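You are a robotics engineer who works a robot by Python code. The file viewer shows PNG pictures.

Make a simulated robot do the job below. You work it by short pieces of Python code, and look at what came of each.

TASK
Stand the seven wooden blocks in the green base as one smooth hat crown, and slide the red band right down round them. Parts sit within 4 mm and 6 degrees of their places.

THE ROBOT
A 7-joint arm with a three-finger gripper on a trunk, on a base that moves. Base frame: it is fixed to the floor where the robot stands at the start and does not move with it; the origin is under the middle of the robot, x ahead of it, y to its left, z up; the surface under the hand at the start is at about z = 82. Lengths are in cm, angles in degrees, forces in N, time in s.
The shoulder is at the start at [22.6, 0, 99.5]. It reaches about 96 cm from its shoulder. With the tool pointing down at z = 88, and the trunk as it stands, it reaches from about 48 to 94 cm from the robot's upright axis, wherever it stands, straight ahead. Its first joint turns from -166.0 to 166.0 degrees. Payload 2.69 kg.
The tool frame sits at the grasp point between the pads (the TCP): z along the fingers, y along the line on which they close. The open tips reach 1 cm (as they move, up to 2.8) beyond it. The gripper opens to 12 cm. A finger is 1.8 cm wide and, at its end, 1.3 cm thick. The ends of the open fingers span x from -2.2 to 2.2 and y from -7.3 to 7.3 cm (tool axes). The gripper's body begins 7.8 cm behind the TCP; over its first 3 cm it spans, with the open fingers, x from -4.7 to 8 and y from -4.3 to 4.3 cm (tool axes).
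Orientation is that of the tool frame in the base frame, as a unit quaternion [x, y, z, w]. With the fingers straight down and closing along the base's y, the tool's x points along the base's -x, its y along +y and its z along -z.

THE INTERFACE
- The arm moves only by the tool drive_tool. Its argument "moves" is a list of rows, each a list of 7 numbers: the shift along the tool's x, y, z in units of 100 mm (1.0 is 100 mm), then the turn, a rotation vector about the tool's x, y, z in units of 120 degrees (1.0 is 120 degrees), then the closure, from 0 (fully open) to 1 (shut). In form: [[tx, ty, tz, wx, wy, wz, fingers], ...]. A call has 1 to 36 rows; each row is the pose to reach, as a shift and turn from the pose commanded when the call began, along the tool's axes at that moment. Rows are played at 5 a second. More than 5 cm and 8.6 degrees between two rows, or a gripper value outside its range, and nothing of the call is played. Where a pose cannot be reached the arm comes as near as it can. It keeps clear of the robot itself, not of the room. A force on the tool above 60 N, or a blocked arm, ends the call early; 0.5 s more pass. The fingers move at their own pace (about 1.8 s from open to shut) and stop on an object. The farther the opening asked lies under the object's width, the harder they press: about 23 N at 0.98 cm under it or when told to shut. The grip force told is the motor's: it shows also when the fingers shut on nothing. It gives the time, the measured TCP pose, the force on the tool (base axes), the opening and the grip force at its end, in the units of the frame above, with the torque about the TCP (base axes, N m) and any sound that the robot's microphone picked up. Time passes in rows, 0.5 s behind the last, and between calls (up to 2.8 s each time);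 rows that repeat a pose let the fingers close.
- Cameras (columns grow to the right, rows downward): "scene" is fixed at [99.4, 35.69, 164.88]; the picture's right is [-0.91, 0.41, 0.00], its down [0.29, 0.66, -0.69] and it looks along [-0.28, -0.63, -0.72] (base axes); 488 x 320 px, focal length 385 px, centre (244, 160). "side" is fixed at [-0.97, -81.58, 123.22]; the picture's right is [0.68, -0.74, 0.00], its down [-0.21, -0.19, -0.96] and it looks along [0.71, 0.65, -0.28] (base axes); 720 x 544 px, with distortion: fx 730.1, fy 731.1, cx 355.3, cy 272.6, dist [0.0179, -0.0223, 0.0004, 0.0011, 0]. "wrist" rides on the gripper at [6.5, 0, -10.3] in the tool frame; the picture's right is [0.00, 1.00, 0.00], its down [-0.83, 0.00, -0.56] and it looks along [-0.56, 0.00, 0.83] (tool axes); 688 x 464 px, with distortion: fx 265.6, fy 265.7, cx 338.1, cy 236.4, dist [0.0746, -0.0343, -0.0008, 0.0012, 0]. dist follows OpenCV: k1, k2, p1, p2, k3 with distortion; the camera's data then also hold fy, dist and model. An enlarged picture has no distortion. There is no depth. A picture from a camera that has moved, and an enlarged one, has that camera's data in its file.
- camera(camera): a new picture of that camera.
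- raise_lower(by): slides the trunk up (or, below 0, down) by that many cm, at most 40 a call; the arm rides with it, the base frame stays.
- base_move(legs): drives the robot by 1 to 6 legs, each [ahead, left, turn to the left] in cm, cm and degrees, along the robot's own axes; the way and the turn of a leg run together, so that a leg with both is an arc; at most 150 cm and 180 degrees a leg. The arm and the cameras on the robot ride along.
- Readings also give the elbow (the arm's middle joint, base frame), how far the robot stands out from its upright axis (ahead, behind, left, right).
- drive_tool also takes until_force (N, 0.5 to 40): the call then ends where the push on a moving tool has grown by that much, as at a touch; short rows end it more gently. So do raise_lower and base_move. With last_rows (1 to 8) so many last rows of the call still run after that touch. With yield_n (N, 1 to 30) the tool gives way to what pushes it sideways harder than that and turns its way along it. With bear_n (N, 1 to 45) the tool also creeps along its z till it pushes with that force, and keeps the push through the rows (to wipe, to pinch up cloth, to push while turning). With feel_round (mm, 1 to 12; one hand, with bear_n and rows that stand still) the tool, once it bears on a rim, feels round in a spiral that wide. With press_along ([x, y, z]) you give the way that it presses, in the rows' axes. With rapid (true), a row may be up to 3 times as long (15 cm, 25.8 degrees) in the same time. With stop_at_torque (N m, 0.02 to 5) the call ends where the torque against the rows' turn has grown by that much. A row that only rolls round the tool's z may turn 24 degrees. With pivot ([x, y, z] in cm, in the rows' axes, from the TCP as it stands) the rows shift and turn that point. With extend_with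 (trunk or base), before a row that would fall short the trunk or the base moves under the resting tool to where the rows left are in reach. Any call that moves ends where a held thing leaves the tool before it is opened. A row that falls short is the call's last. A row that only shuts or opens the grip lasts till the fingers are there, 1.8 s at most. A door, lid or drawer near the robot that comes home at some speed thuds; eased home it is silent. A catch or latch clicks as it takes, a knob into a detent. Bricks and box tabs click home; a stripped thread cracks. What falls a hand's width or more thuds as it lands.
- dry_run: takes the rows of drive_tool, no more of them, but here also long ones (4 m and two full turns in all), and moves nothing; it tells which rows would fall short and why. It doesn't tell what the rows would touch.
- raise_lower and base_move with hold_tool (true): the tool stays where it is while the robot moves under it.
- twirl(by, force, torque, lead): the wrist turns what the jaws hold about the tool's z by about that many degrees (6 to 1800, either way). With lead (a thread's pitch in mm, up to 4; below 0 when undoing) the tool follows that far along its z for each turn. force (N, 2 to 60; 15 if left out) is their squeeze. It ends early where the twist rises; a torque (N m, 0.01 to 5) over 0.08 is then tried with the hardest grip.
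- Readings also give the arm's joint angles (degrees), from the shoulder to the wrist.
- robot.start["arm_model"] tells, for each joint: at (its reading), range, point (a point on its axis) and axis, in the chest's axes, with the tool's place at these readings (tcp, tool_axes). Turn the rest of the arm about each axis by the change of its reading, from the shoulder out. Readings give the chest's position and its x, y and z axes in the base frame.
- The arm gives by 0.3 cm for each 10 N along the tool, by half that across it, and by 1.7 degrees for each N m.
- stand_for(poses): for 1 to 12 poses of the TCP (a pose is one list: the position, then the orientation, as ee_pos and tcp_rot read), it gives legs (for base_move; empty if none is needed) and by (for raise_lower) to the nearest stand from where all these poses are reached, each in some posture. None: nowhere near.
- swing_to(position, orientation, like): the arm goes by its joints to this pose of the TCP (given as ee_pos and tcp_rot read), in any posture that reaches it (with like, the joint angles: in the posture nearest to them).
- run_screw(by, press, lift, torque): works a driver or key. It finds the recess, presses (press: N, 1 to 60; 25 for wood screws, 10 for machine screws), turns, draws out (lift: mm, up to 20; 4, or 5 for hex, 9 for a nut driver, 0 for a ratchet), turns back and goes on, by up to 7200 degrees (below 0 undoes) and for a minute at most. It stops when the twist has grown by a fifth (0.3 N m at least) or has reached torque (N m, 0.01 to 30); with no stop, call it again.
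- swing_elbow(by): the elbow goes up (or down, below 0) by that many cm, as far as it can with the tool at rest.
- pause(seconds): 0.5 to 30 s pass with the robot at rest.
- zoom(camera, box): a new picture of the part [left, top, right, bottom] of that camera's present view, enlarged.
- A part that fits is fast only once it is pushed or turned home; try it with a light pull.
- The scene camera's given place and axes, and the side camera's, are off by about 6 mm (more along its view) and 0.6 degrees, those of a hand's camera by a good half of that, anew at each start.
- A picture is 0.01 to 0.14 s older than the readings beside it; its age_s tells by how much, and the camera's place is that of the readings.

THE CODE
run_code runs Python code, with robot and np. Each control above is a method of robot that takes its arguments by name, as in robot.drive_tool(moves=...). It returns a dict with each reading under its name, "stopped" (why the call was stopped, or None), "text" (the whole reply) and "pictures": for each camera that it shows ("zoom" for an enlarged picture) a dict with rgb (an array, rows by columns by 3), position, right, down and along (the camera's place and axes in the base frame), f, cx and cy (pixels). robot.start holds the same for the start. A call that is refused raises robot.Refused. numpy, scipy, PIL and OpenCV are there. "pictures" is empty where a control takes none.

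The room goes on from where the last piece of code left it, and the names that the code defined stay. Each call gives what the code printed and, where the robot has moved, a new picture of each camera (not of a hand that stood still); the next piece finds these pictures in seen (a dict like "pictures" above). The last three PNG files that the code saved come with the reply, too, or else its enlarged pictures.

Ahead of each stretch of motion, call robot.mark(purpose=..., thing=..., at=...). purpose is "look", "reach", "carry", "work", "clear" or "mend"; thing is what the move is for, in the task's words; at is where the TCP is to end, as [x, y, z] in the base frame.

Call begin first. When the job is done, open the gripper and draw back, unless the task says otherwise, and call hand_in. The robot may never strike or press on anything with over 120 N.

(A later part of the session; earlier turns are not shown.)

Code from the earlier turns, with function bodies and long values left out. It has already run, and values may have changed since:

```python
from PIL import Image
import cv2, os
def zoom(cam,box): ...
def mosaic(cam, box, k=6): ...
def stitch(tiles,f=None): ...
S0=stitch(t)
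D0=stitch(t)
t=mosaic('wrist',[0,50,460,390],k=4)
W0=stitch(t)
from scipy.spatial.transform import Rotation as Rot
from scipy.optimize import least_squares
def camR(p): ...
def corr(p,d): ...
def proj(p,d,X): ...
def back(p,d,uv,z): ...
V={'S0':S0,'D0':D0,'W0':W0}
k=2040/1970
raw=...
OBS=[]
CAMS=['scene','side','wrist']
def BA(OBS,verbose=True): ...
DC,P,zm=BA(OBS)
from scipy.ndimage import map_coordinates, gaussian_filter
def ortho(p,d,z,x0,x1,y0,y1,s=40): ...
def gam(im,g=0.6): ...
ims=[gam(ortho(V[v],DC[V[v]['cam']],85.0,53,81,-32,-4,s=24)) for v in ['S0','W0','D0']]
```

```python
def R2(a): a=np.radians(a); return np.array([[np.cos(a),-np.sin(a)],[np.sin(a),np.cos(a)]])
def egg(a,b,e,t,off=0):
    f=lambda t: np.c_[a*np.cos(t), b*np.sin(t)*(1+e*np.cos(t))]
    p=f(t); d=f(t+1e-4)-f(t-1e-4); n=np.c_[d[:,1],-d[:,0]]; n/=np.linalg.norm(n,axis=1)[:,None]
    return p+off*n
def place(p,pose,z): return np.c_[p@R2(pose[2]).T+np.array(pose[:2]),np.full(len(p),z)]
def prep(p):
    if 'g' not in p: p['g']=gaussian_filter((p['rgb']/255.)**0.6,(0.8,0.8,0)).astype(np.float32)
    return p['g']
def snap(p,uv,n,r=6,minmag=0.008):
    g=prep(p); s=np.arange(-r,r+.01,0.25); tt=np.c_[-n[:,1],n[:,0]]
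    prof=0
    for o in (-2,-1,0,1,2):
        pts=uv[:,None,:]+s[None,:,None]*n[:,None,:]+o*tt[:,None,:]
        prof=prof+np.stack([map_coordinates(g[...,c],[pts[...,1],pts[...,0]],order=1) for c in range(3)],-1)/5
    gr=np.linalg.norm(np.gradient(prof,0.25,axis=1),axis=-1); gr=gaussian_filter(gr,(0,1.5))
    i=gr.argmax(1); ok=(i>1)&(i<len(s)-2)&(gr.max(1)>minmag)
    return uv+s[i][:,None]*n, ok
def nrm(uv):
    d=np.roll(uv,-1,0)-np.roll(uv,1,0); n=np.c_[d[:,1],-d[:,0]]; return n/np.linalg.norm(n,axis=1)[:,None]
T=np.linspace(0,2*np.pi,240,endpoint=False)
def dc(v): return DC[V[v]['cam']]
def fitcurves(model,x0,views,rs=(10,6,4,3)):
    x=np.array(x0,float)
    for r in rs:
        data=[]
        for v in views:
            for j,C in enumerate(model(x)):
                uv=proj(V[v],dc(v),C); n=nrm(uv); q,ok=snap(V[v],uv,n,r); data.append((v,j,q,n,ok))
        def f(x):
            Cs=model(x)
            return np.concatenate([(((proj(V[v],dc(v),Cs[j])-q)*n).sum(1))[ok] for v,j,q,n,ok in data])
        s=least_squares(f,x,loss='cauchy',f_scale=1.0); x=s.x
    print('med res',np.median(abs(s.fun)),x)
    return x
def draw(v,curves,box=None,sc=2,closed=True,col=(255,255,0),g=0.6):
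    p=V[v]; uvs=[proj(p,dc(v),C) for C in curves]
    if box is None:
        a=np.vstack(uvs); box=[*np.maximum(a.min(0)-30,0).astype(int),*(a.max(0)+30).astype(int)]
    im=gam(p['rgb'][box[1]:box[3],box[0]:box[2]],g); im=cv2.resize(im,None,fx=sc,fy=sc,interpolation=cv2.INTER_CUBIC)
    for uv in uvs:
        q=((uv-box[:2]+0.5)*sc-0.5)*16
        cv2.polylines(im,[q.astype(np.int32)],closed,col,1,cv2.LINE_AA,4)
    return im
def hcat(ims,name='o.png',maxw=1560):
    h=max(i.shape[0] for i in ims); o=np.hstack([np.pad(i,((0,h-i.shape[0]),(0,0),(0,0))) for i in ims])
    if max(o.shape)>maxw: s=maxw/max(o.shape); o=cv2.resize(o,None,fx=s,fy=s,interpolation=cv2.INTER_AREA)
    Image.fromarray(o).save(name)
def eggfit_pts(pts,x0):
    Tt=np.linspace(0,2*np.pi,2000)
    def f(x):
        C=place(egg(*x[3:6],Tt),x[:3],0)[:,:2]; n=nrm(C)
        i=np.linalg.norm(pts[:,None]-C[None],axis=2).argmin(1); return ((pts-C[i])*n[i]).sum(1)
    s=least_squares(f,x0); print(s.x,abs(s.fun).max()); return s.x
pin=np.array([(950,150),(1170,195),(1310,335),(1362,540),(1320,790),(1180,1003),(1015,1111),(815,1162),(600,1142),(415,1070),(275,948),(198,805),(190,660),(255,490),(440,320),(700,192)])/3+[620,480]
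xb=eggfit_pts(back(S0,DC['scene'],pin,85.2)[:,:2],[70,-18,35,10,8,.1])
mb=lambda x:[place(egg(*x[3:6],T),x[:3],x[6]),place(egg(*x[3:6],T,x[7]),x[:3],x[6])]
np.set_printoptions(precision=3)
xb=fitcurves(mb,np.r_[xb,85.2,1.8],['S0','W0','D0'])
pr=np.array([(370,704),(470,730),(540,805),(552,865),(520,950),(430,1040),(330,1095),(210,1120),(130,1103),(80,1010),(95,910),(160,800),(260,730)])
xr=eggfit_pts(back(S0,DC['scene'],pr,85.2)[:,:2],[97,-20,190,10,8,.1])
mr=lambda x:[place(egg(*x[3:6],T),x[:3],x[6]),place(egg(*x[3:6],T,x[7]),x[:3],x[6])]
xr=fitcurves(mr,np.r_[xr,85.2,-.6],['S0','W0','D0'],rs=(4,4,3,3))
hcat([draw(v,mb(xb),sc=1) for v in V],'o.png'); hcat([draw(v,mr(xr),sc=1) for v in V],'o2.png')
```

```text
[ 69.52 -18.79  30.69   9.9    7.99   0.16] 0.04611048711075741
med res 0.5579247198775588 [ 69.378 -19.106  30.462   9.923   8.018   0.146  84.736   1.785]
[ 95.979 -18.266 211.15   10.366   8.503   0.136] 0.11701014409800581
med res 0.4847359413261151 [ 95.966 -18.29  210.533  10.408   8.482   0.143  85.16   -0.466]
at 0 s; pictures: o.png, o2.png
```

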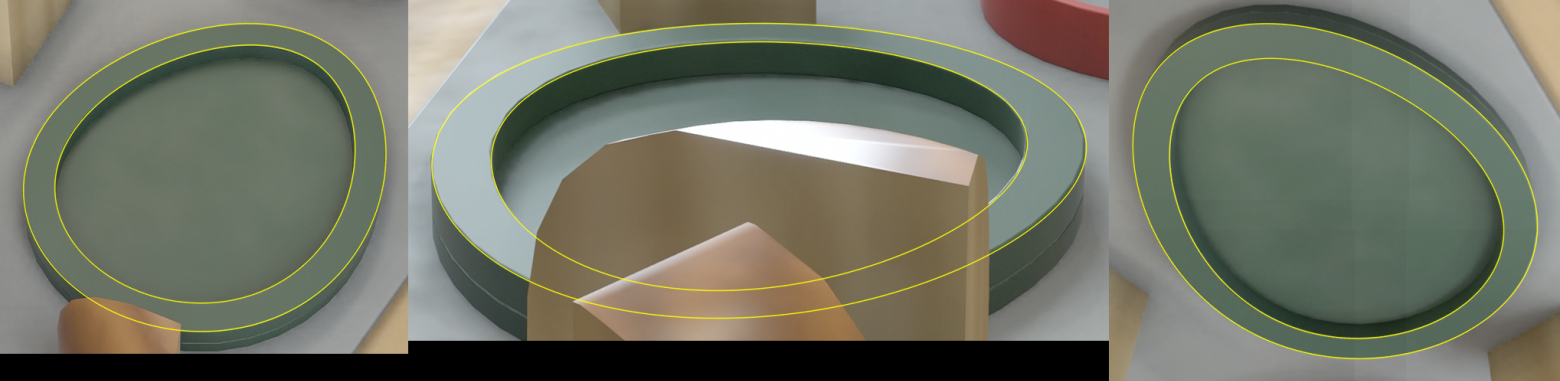

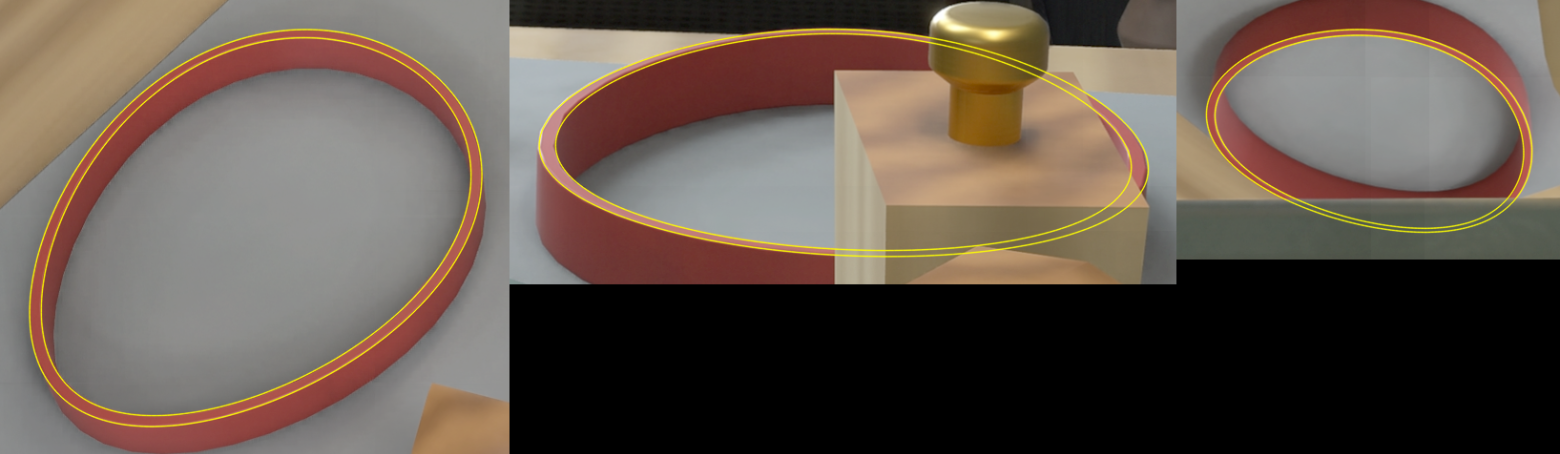

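```python
def crop(v,box,sc=3,g=0.6):
    im=gam(V[v]['rgb'][box[1]:box[3],box[0]:box[2]],g); return cv2.resize(im,None,fx=sc,fy=sc,interpolation=cv2.INTER_CUBIC)
Image.fromarray(crop('S0',[440,840,880,1390],2.8)).save('o.png')
Image.fromarray(crop('S0',[630,30,1220,490],2.6)).save('o2.png')
Image.fromarray(crop('D0',[200,1080,1540,1760],1.15)).save('o3.png')
```

```text
at 0 s; pictures: o.png, o2.png, o3.png
```

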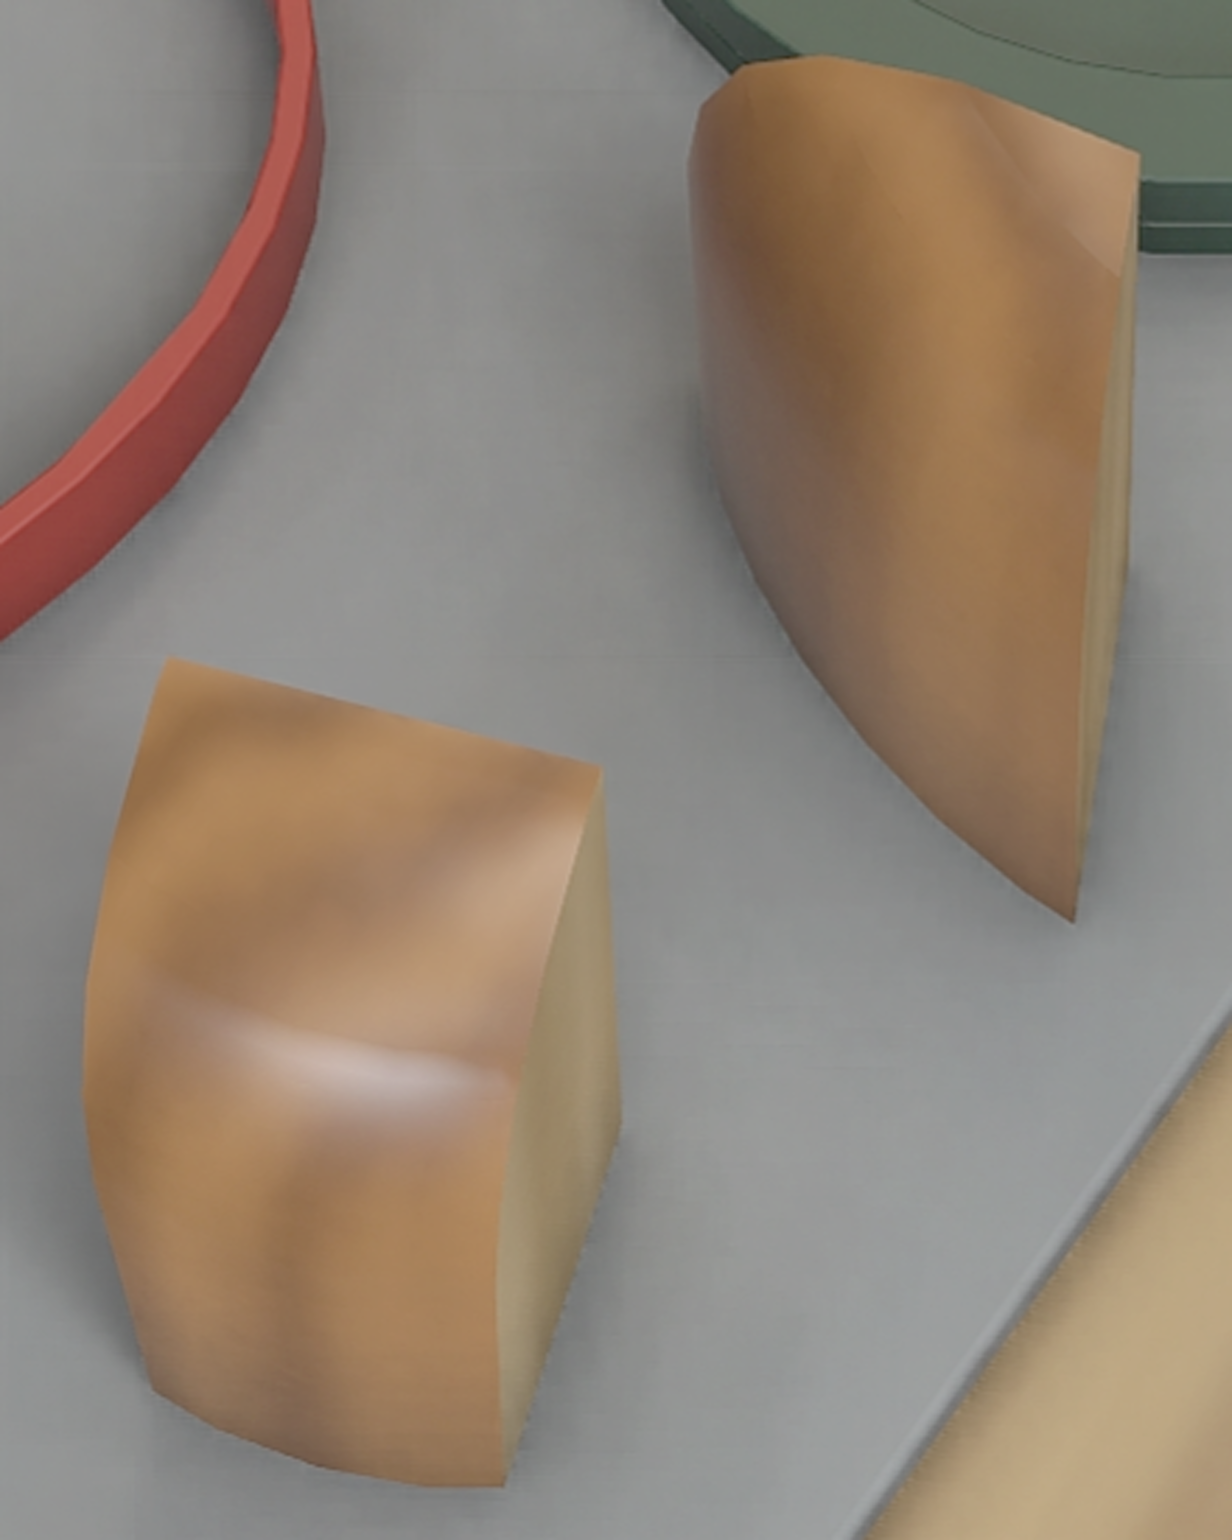

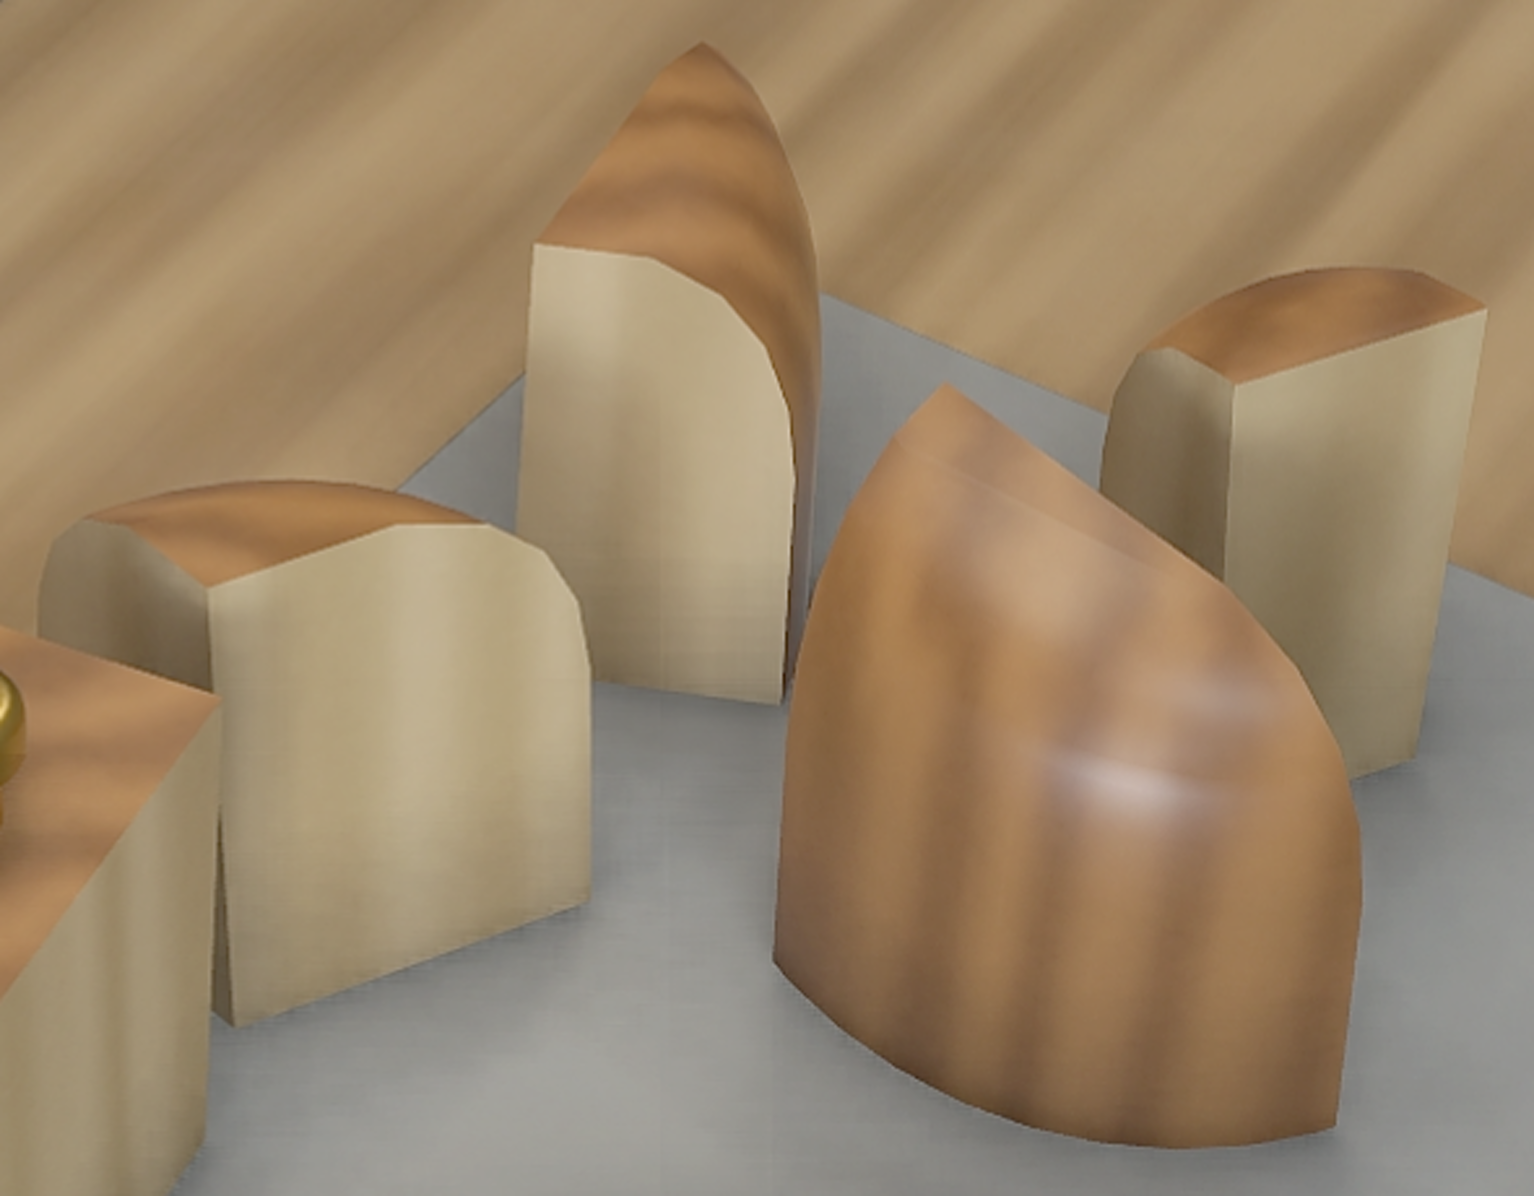

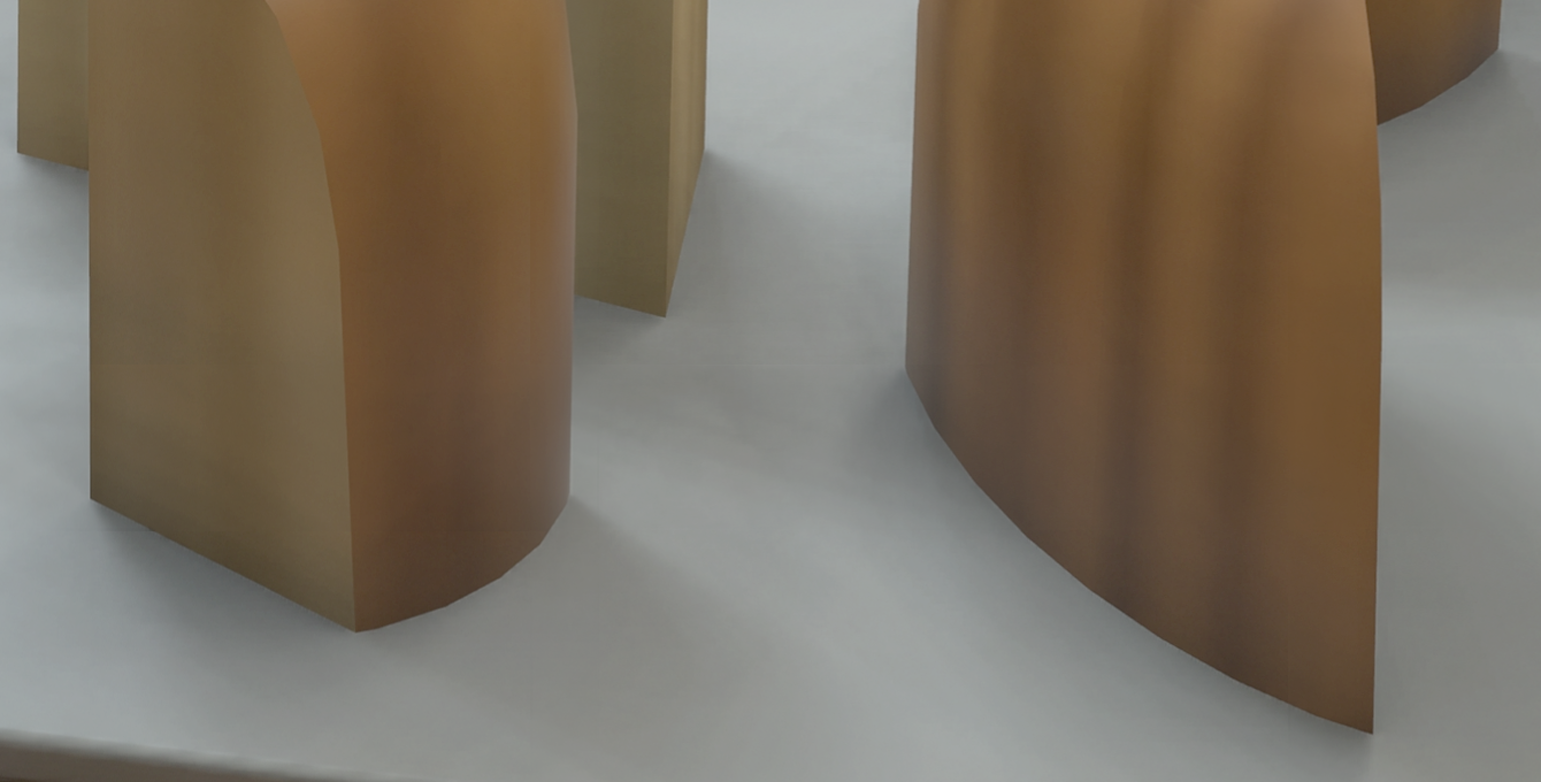

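```python
foot={}
foot['E']=back(S0,dc('S0'),np.array([(1073,922),(1025,890),(940,820),(868,743),(803,660),(756,580),(723,505)])/2.8+[440,840],zm)[:,:2]
foot['F']=back(S0,dc('S0'),np.array([(152,1389),(220,1430),(320,1466),(425,1485),(505,1487)])/2.8+[440,840],zm)[:,:2]
foot['B']=back(S0,dc('S0'),np.array([(774,960),(835,1025),(895,1068),(965,1105),(1035,1130),(1110,1143),(1185,1149),(1260,1142),(1336,1125)])/2.6+[630,30],zm)[:,:2]
foot['A']=back(D0,dc('D0'),np.array([(356,632),(378,628),(446,606),(501,577),(541,543),(566,503),(570,490)])/1.15+[200,1080],zm)[:,:2]
foot['C']=back(D0,dc('D0'),np.array([(906,368),(934,427),(975,483),(1027,537),(1089,588),(1160,637),(1238,682),(1320,718),(1373,733)])/1.15+[200,1080],zm)[:,:2]
foot['D']=back(D0,dc('D0'),np.array([(1499,48),(1467,78),(1421,107),(1380,124)])/1.15+[200,1080],zm)[:,:2]
def ang(v): return np.degrees(np.arctan2(v[1],v[0]))
for n,(p,q) in {'A':('A1','A2'),'F':('F1','F2')}.items():
    m=(P[p]+P[q])[:2]/2; d=(P[q]-P[p])[:2]; th=ang(d)+90
    if (foot[n].mean(0)-m)@R2(th)[:,0]<0: th+=180
    print(n,th,np.linalg.norm(d),'\n',(foot[n]-m)@R2(th), (P[p+'b'][:2]-m)@R2(th),(P[q+'b'][:2]-m)@R2(th))
Tt=np.linspace(0,2*np.pi,3000,endpoint=False)
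def eggdist(pts,a,b,e):
    C=egg(a,b,e,Tt); n=nrm(C); i=np.linalg.norm(pts[:,None]-C[None],axis=2).argmin(1); return ((pts-C[i])*n[i]).sum(1)
for n in 'BCDE':
    pts=np.vstack([foot[n],P[n+'1b'][:2],P[n+'2b'][:2]])
    for end in (1,-1):
        side=-end if n in 'BC' else end
        th0=ang(P[n+'1b']-P[n+'0'])+(0 if end==1 else 180)
        c0=P[n+'1b'][:2]-R2(th0)@[end*9.25,side*2.35]
        def f(x):
            L=lambda p:(p[...,:2]-x[:2])@R2(x[2])
            return np.r_[eggdist(L(pts),9.72,7.8,.146),3*(L(P[n+'1b'])[1]-side*2.37),3*(L(P[n+'0'])[1]-side*2.76)]
        s=least_squares(f,np.r_[c0,th0],diff_step=1e-4); L=lambda p:(p[...,:2]-s.x[:2])@R2(s.x[2])
        print(n,'end',end,'side',side,'rms %.3f'%np.sqrt((s.fun**2).mean()),s.x,L(P[n+'0']),L(P[n+'2b']),L(P[n+'1b']))
```

```text
A -89.68918149185171 5.551401107210976 
 [[ 4.598 -2.346]
 [ 4.762 -2.068]
 [ 5.119 -1.02 ]
 [ 5.231  0.055]
 [ 5.102  1.106]
 [ 4.708  2.16 ]
 [ 4.533  2.469]] [-0.554  2.385] [-0.551 -2.379]
F 411.16249035396345 5.565351591638641 
 [[ 4.423 -2.464]
 [ 4.703 -1.435]
 [ 4.816 -0.039]
 [ 4.706  1.339]
 [ 4.47   2.337]] [-0.671 -2.4  ] [-0.388  2.372]
B end 1 side -1 rms 0.051 [ 51.395 -37.357 104.997] [-2.225 -2.738] [-0.753 -7.693] [ 9.345 -2.359]
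B end -1 side 1 rms 0.373 [ 51.238 -36.574 285.196] [3.031 2.677] [1.576 7.636] [-8.539  2.337]
C end 1 side -1 rms 0.314 [  61.077  -48.415 -139.618] [-0.867 -2.857] [ 0.476 -7.949] [ 9.738 -2.408]
C end -1 side 1 rms 0.023 [ 60.521 -48.761  40.748] [1.533 2.75 ] [0.223 7.851] [-9.075  2.369]
D end 1 side 1 rms 0.031 [  70.817  -36.216 -177.014] [1.509 2.744] [0.187 7.843] [9.365 2.37 ]
D end -1 side -1 rms 0.277 [ 70.189 -36.328   2.376] [-0.848 -2.674] [ 0.529 -7.759] [-8.708 -2.384]
E end 1 side 1 rms 0.270 [ 74.288  -4.403 -48.522] [2.985 2.885] [1.579 7.836] [9.886 2.354]
E end -1 side -1 rms 0.028 [ 74.957  -4.897 130.275] [-2.115 -2.757] [-0.605 -7.677] [-9.026 -2.37 ]
at 0 s; pictures: none, as the robot has not moved
```

```python
G0=stitch(mosaic('side',[120,60,280,225])); G0['cam']='side'; V['G0']=G0
Image.fromarray(gam(G0['rgb'],.7)).save('o.png')
G1=stitch(mosaic('scene',[325,55,405,150])); G1['cam']='scene'; V['G1']=G1
Image.fromarray(gam(G1['rgb'],.7)).resize((G1['rgb'].shape[1]*3//2,G1['rgb'].shape[0]*3//2)).save('o2.png')
def ray(v,uv):
    p=V[v]; R,c=corr(p,dc(v)); uv=np.atleast_2d(uv).astype(float)
    r=np.c_[(uv[:,0]-p['cx'])/p['f'],(uv[:,1]-p['cy'])/p['f'],np.ones(len(uv))]@R.T
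    return c,r/np.linalg.norm(r,axis=1)[:,None]
def onplane(v,uv,p0,n):
    c,r=ray(v,uv); return c+r*(((p0-c)@n)/(r@n))[:,None]
def tri(obs):
    A=np.zeros((3,3));b=np.zeros(3)
    for v,uv in obs:
        c,r=ray(v,uv); M=np.eye(3)-np.outer(r[0],r[0]); A+=M; b+=M@c
    return np.linalg.solve(A,b)
n=np.cross(P['C2b']-P['C0'],[0,0,1])
q=onplane('S0',np.array([(535,243),(650,257),(722,295),(766,347),(789,412),(795,480),(782,705)])/2.6+[630,30],P['C0'],n)
L=(q[:,:2]-[60.521,-48.761])@R2(40.748); print(np.c_[L,q[:,2]-zm,eggdist(L,9.72,7.8,.146)])
n=np.cross(P['A2b']-P['A2'],P['A3b']-P['A2'])
q=onplane('D0',np.array([(267,895),(276,899),(367,973),(427,1058),(461,1153),(478,1255),(493,1574)])*k,P['A2'],n)
L=(q[:,:2]-(P['A1']+P['A2'])[:2]/2)@R2(90.31)+[-4.49,0]; print(np.c_[L,q[:,2]-zm,eggdist(L,9.72,7.8,.146)])
print('knob top',tri([('S0',(610,299)),('D0',np.array((1239,308))*k)]), 'key centre',np.mean([P['K%d'%i] for i in (1,2,3,4)],0))
print(G0['rgb'].shape,G1['rgb'].shape)
```

```text
[[ 1.537  2.731 11.045 -5.147]
 [ 0.981  4.898 11.037 -2.974]
 [ 0.627  6.275 10.327 -1.578]
 [ 0.402  7.15   9.188 -0.688]
 [ 0.273  7.653  7.648 -0.175]
 [ 0.224  7.844  5.949  0.02 ]
 [ 0.221  7.856 -0.047  0.032]]
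[[-4.488  2.776 11.037 -3.171]
 [-4.693  2.774 11.027 -3.052]
 [-6.701  2.735 10.32  -1.744]
 [-7.968  2.686  9.207 -0.794]
 [-8.65   2.627  7.726 -0.26 ]
 [-8.96   2.562  5.973 -0.028]
 [-9.106  2.344  0.    -0.005]]
knob top [ 75.781 -35.184  96.641] key centre [ 75.766 -35.223  93.828]
(1045, 1381, 3) (612, 927, 3)
at 0 s; pictures: o.png, o2.png
```

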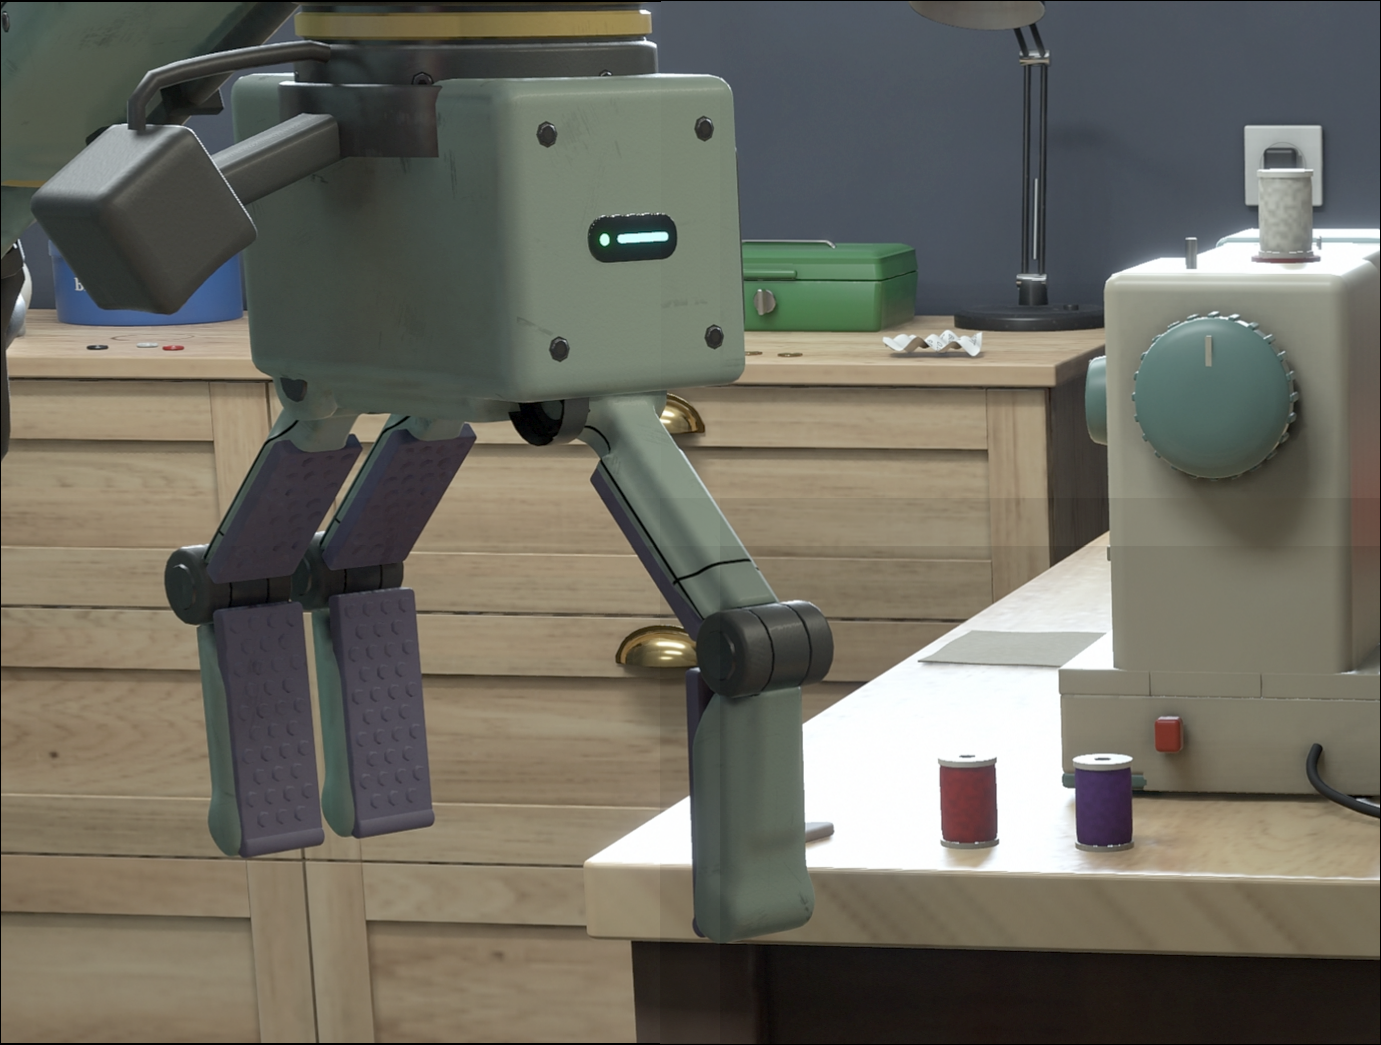

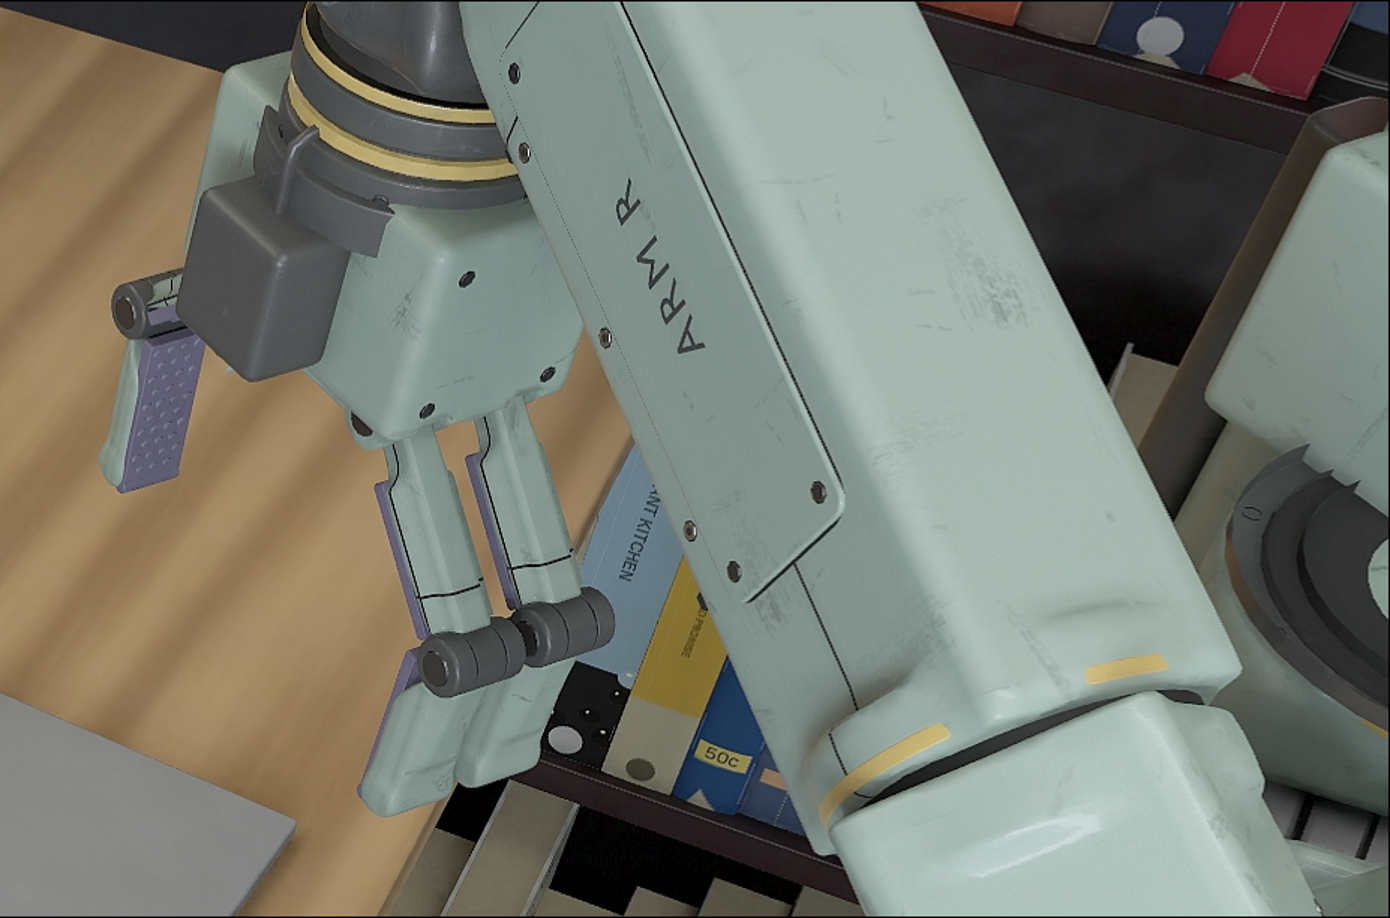

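```python
from scipy.spatial import HalfspaceIntersection, ConvexHull
# shape: a,b,e,w0,tw,kA,kF,tk,cLx,cLs,cRx,cRs,H,gap, z1..z3 , s2..s5
SH=np.array([9.72,7.8,.146,2.37,.035,-3.94,4.37,.048,1.62,-.255,-2.26,.30,11.03,0.0,5.95,7.68,9.19,10.32,.975,.915,.80,.62])
def planes(n,sh):
    a,b,e,w0,tw,kA,kF,tk,cLx,cLs,cRx,cRs,H,gap=sh[:14]
    zs=np.r_[0,sh[14:18],H]; ss=np.r_[1,1,sh[18:22]]
    O=egg(a,b,e,np.arange(40)*np.pi/20); d=np.roll(O,-1,0)-O; nn=np.c_[d[:,1],-d[:,0]]; nn/=np.linalg.norm(nn,axis=1)[:,None]; h=(nn*O).sum(1)
    pl=[]
    for i in range(5):
        kk=(ss[i+1]-ss[i])/(zs[i+1]-zs[i]); pl.append(np.c_[nn,-h*kk,-h*(ss[i]-kk*zs[i])])
    pl.append([[0,0,-1,0],[0,0,1,-H]])
    Lf=np.array([0,1,-tw,-w0]); Rt=np.array([0,-1,-tw,-w0]); Fa=np.array([-1,0,-tk,kA]); Ff=np.array([1,0,-tk,-kF])
    cL=np.array([1,-cLs,0,-cLx+cLs*w0]); cR=np.array([1,cRs,0,-cRx+cRs*w0])
    c={'K':[Lf,Rt,Fa,Ff],'A':[Lf,Rt,-Fa],'F':[Lf,Rt,-Ff],'C':[-Lf,cL],'D':[-Lf,-cL],'E':[-Rt,cR],'B':[-Rt,-cR]}[n]
    pl.append(np.array(c)+[0,0,0,gap]); pl=np.vstack(pl); return pl/np.linalg.norm(pl[:,:3],axis=1)[:,None]
INT={'K':[0,0,3],'A':[-7,0,3],'F':[7,0,3],'C':[-3,4,3],'D':[4,4,3],'E':[-4,-4,3],'B':[3,-4,3]}
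def build(n,sh):
    pl=planes(n,sh); vs=HalfspaceIntersection(pl,np.array(INT[n],float)).intersections
    vs=np.unique(np.round(vs,5),axis=0); on=abs(vs@pl[:,:3].T+pl[:,3])<1e-3
    act=np.where(on.sum(0)>=3)[0]; ed=[]
    for ii,i in enumerate(act):
        for j in act[ii+1:]:
            q=vs[on[:,i]&on[:,j]]
            if len(q)>=2:
                dd=np.linalg.norm(q[:,None]-q[None],axis=2); u,w=np.unravel_index(dd.argmax(),dd.shape)
                if dd.max()>0.05: ed.append((i,j,q[u],q[w]))
    S=[]
    for i,j,p,q in ed:
        l=np.linalg.norm(q-p); m=max(1,int(round(l/0.35)))
        for t_ in (np.arange(m)+.5)/m: S.append(np.r_[p+(q-p)*t_,(q-p)/l,i,j])
    S=np.array(S); hull=ConvexHull(vs); c0=vs.mean(0); vol=np.array([abs(np.linalg.det(vs[s]-c0))/6 for s in hull.simplices]); cen=np.array([(vs[s].sum(0)+c0)/4 for s in hull.simplices])
    return dict(pl=pl,act=act,vs=vs,ed=ed,X=S[:,:3],D=S[:,3:6],I=S[:,6].astype(int),J=S[:,7].astype(int),com=vol@cen/vol.sum(),vol=vol.sum())
M={n:build(n,SH) for n in 'ABCDEFK'}
def TT(x,y,z,yaw,rx=0,ry=0):
    H=np.eye(4); H[:3,:3]=(Rot.from_euler('z',yaw,degrees=True)*Rot.from_rotvec(np.radians([rx,ry,0]))).as_matrix(); H[:3,3]=[x,y,z]; return H
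def ap(H,X): return np.asarray(X,float)@H[:3,:3].T+H[:3,3]
inv=np.linalg.inv
def occluded(c,X,n,H,grow=0.08):
    pl=M[n]['pl'][M[n]['act']]; Hi=inv(H); c=ap(Hi,c); X=ap(Hi,X)
    a=c@pl[:,:3].T+pl[:,3]-grow; b=(X-c)@pl[:,:3].T
    t=-a/np.where(abs(b)<1e-9,1e-9,b); t0=np.where(b<0,t,-1e9).max(1); t1=np.where(b>0,t,1e9).min(1)
    return (t0<t1)&(t0<1)&(t1>0)
def visible(v,n,poses,grow=0.08):
    p=V[v]; R,c=corr(p,dc(v)); m=M[n]; H=poses[n]; cl=ap(inv(H),c)
    fr=m['pl'][:,:3]@cl+m['pl'][:,3]>0; a,b=fr[m['I']],fr[m['J']]
    sharp=(m['pl'][m['I'],:3]*m['pl'][m['J'],:3]).sum(1)<0.75
    ok=(a^b)|(a&b&sharp); X=ap(H,m['X']); ok&=((X-c)@R[:,2]>1)
    for o in poses:
        if o!=n and o in M: ok&=~occluded(c,X,o,poses[o],grow)
    uv=proj(p,dc(v),X); h,w=p['rgb'].shape[:2]; ok&=(uv[:,0]>10)&(uv[:,1]>10)&(uv[:,0]<w-10)&(uv[:,1]<h-10)
    if 'mask' in p:
        ii=np.where(ok)[0]; ok[ii]=~p['mask'][uv[ii,1].astype(int),uv[ii,0].astype(int)]
    return np.where(ok)[0]
def measure(v,n,poses,r):
    idx=visible(v,n,poses); m=M[n]; H=poses[n]
    if len(idx)<3: return None
    uv=proj(V[v],dc(v),ap(H,m['X'][idx])); d=proj(V[v],dc(v),ap(H,m['X'][idx]+.01*m['D'][idx]))-uv
    nn=np.c_[d[:,1],-d[:,0]]; nn/=np.linalg.norm(nn,axis=1)[:,None]; q,ok=snap(V[v],uv,nn,r)
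    return idx[ok],q[ok],nn[ok]
def morph(n,sh):
    m=M[n]; pl=planes(n,sh); A=np.stack([pl[m['I'],:3],pl[m['J'],:3],m['D']],1); b=np.c_[-pl[m['I'],3],-pl[m['J'],3],(m['D']*m['X']).sum(1)]
    return np.linalg.solve(A,b[...,None])[...,0]
pp={'B':[51.39,-37.36,105],'C':[60.52,-48.76,40.75],'D':[70.82,-36.22,-177],'E':[74.96,-4.9,130.3]}
pp['A']=[*((P['A1']+P['A2'])[:2]/2+R2(90.31)@[4.47,0]),90.31]; pp['F']=[*((P['F1']+P['F2'])[:2]/2-R2(51.16)@[4.9,0]),51.16]
pp['K']=[*(np.array([75.766,-35.223])-R2(40.6)@[.215,0]),40.6]
NM='ABCDEFK'; SH0=SH.copy()
for r in (8,5,3,2.5):
    poses={n:TT(pp[n][0],pp[n][1],zm,pp[n][2]) for n in NM}
    data=[(v,n,measure(v,n,poses,r)) for v in ['S0','D0','W0'] for n in NM]
    def f(x):
        d={c:x[6*i:6*i+6] for i,c in enumerate(CAMS)}; z=x[18]; q=x[19:40].reshape(7,3); sh=x[40:]
        X={n:ap(TT(q[i,0],q[i,1],z,q[i,2]),morph(n,sh)) for i,n in enumerate(NM)}
        out=[((proj(V[v],d[V[v]['cam']],X[n][m[0]])-m[1])*m[2]).sum(1) for v,n,m in data if m is not None]
        out=np.concatenate(out); out=np.sign(out)*np.sqrt(np.log1p(out**2/.5))*.3
        return np.r_[out,np.concatenate([d[c]/(s*np.array([.4,.4,.7,.4,.4,.4])) for c,s in zip(CAMS,[1,1,.55])]),(sh-SH0)/.5]
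    s=least_squares(f,np.r_[np.concatenate([DC[c] for c in CAMS]),zm,np.ravel([pp[n] for n in NM]),SH],max_nfev=12,x_scale='jac')
    x=s.x; DC={c:x[6*i:6*i+6] for i,c in enumerate(CAMS)}; zm=x[18]; pp=dict(zip(NM,x[19:40].reshape(7,3))); SH=x[40:]; M={n:build(n,SH) for n in NM}
print(DC,zm,pp,SH,sep='\n')
poses={n:TT(pp[n][0],pp[n][1],zm,pp[n][2]) for n in NM}
for n in NM: print(n,M[n]['com'],M[n]['vol'])
def show(v,poses,names=None,box=None,sc=1,g=.7):
    p=V[v]; uv=np.vstack([proj(p,dc(v),ap(poses[n],M[n]['X'][visible(v,n,poses,-0.02)])).reshape(-1,2) for n in (names or poses)])
    if box is None: box=[*np.maximum(uv.min(0)-40,0).astype(int),*(uv.max(0)+40).astype(int)]
    im=crop(v,box,sc,g)
    for q in (uv-box[:2]+.5)*sc-.5: cv2.circle(im,tuple(int(a) for a in q*16),20,(0,255,255),-1,cv2.LINE_AA,4)
    return im
hcat([show('S0',poses)],'o.png'); hcat([show('D0',poses)],'o2.png')
def toolH(r):
    H=np.eye(4); H[:3,:3]=Rot.from_quat(r['tcp_rot']).as_matrix(); H[:3,3]=r['ee_pos']; return H
H0=toolH(robot.start)
print('pads side',ap(inv(H0),onplane('G0',[(243,857),(323,846),(357,837),(434,826),(224,608),(302,603)],ap(H0,[0,6,0]),H0[:3,1])))
print('thumb scene',ap(inv(H0),onplane('G1',np.array([(120,492),(178,476),(150,343)])/1.5,ap(H0,[0,-6,0]),H0[:3,1])))
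print('thumb wrist',ap(inv(H0),onplane('W0',[(860,592),(902,725),(578,868),(670,1013)],ap(H0,[0,-6,0]),H0[:3,1])))
print('knuckle',ap(inv(H0),onplane('G0',[(718,653),(535,412)],ap(H0,[1.15,0,0]),H0[:3,0])),ap(inv(H0),onplane('G0',[(178,586)],ap(H0,[2.45,0,0]),H0[:3,0])))
```

```text
{'scene': array([ 0.643,  0.28 ,  0.195,  0.136,  0.197, -0.038]), 'side': array([ 0.141,  0.141, -0.535, -0.399, -0.014,  0.188]), 'wrist': array([-0.05 ,  0.201,  0.047, -0.008,  0.105,  0.373])}
82.76940176119707
{'A': array([ 46.843, -31.942,  90.732]), 'B': array([ 51.267, -37.478, 105.075]), 'C': array([ 60.539, -48.789,  40.684]), 'D': array([  70.761,  -36.128, -176.791]), 'E': array([ 74.754,  -4.93 , 130.645]), 'F': array([86.819, -5.217, 50.681]), 'K': array([ 75.522, -35.365,  40.715])}
[ 9.823  7.918  0.149  2.407  0.035 -4.012  4.412  0.049  1.599 -0.252 -2.287  0.3   11.036  0.02   6.013  7.707  9.219 10.325  0.976  0.91   0.8    0.631]
A [-6.785 -0.     5.132] 272.79322748726537
B [ 3.01  -4.815  5.01 ] 471.3004235716901
C [-2.86   4.584  4.978] 366.73346252227844
D [4.256 4.892 4.924] 341.5326059316815
E [-4.256 -4.569  4.837] 237.03482701036484
F [7.038 0.    5.113] 256.488929362591
K [0.2   0.    5.767] 509.21718631429405
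pads side [[ 2.559  6.     0.971]
 [ 0.733  6.     1.024]
 [-0.068  6.     0.96 ]
 [-1.904  6.     1.003]
 [ 2.534  6.    -3.859]
 [ 0.792  6.    -3.77 ]]
thumb scene [[-0.761 -6.     0.743]
 [ 1.113 -6.     0.806]
 [-0.891 -6.    -4.176]]
thumb wrist [[ 1.237 -6.     0.781]
 [-0.503 -6.     0.765]
 [ 1.295 -6.    -3.993]
 [-0.322 -6.    -3.921]]
knuckle [[ 1.15  -7.15  -4.152]
 [ 1.15  -2.313 -7.978]] [[ 2.45  7.67 -4.12]]
at 0 s; pictures: o.png, o2.png
```

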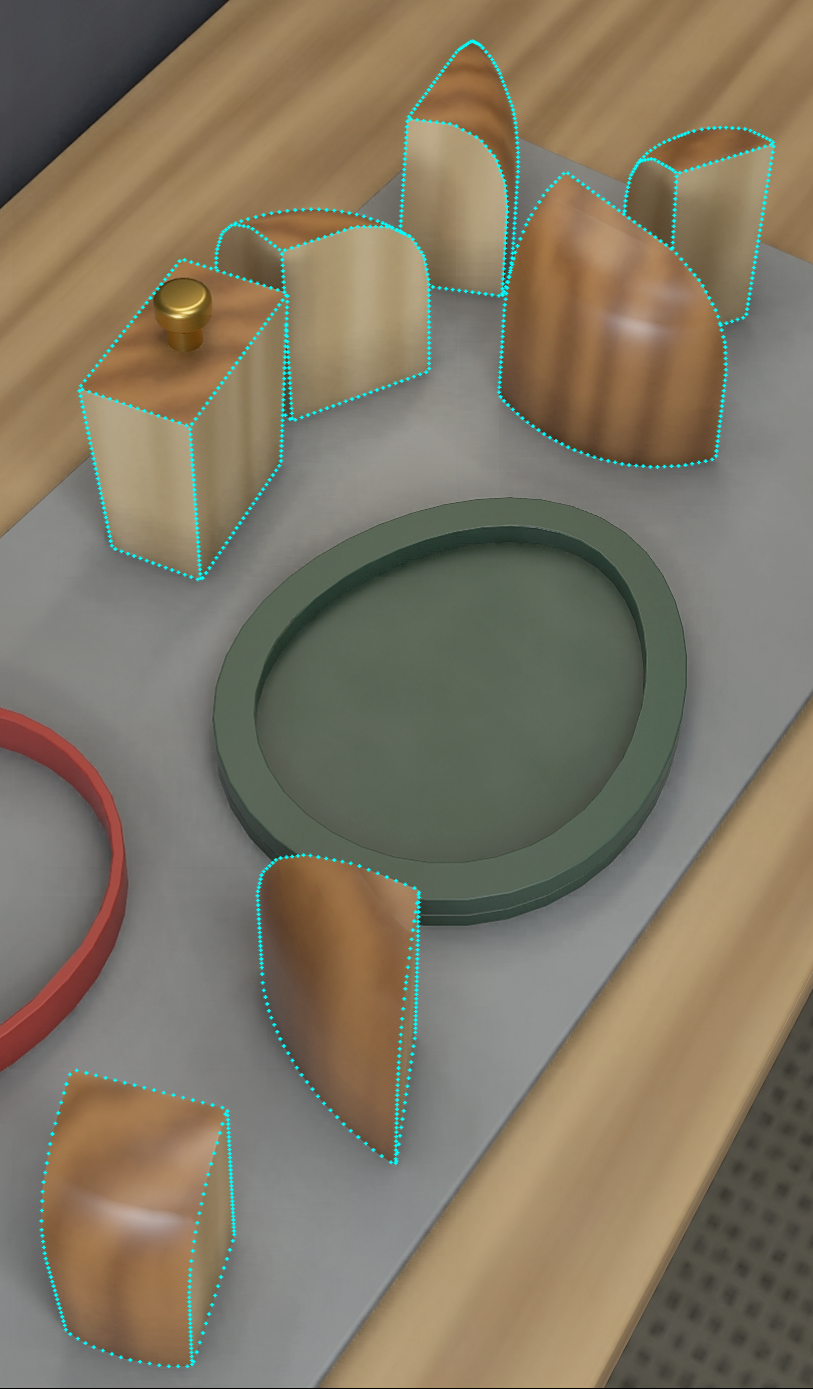

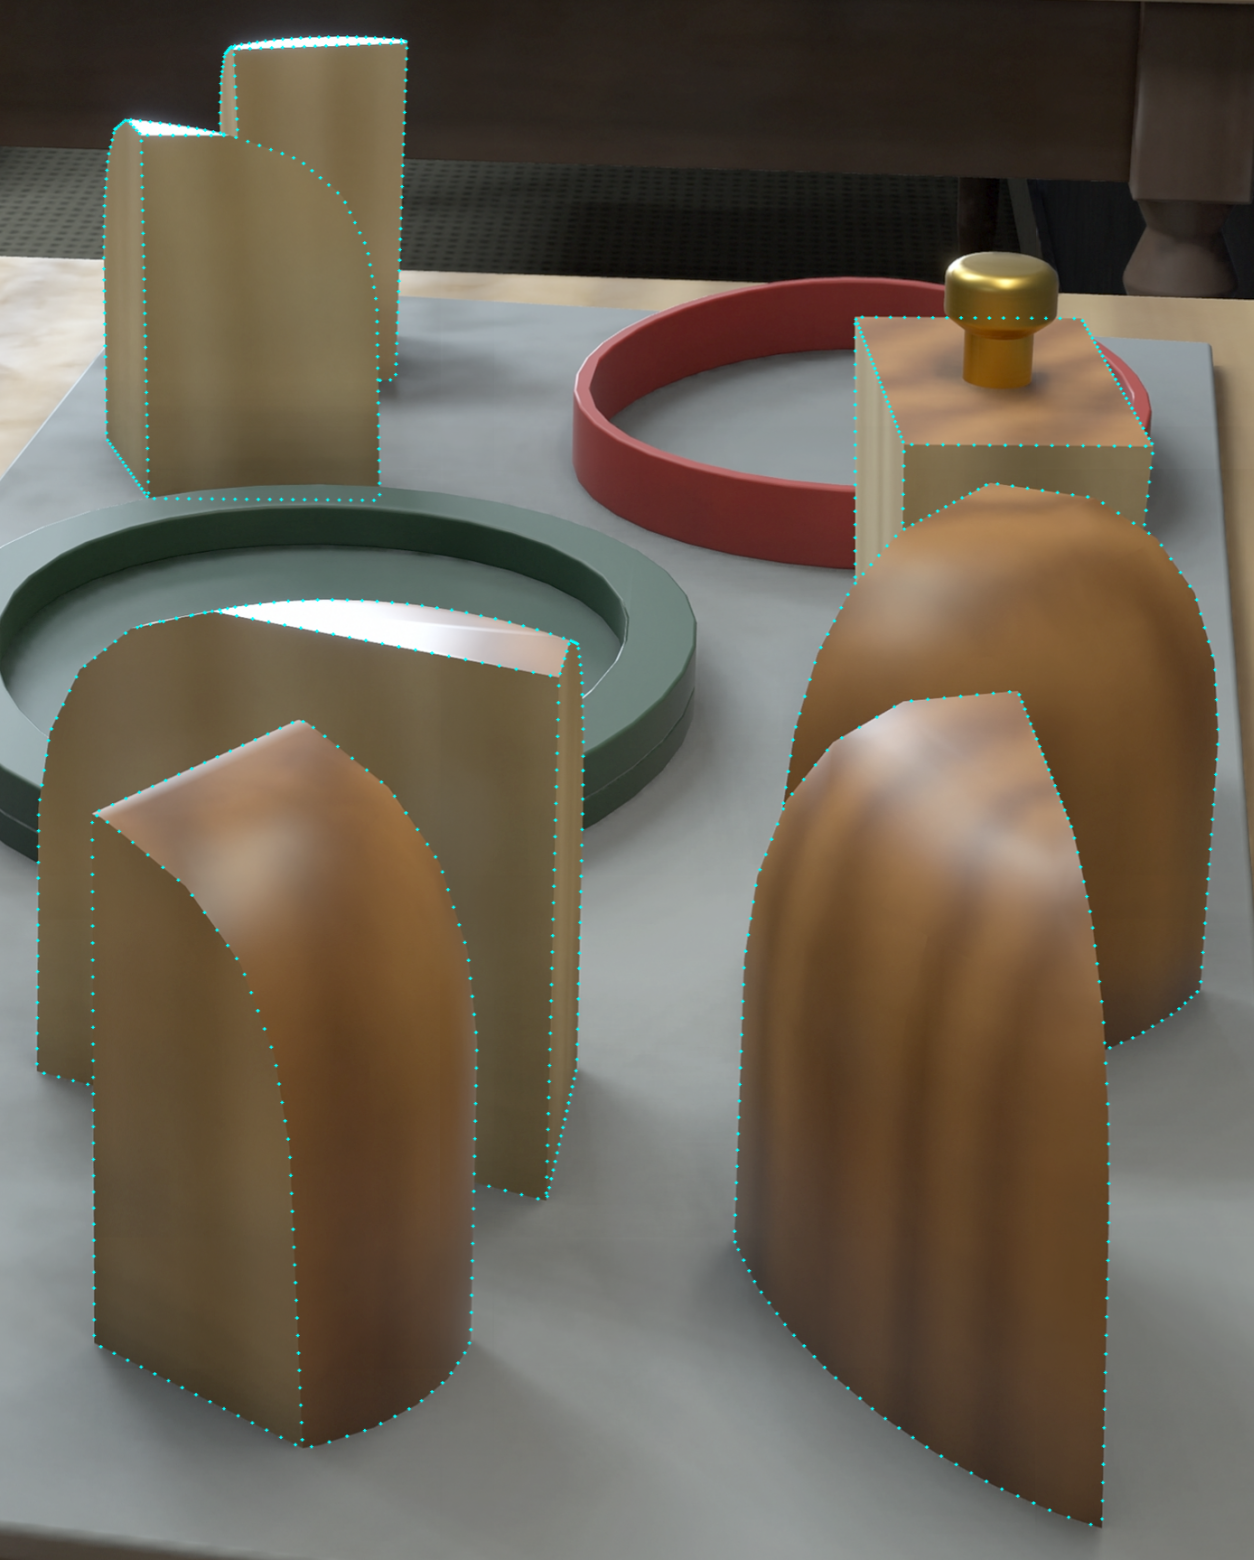

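```python
G2=stitch(mosaic('wrist',[90,150,600,345],k=4)); G2['cam']='wrist'; V['G2']=G2
print(G2['rgb'].shape)
Image.fromarray(crop('G2',[0,130,560,690],2.5)).save('o.png')
Image.fromarray(crop('G2',[1380,30,2000,750],2)).save('o2.png')
for i in range(3):
    r=robot.camera(camera='wrist'); print(r.keys(), r['pictures']['wrist']['position'])
```

```text
(881, 2356, 3)
dict_keys(['stopped', 'text', 'taken', 'pictures']) [ 41.27 -14.4  117.55]
dict_keys(['stopped', 'text', 'taken', 'pictures']) [ 41.27 -14.4  117.55]
dict_keys(['stopped', 'text', 'taken', 'pictures']) [ 41.27 -14.4  117.55]
at 0 s; pictures: o.png, o2.png
```

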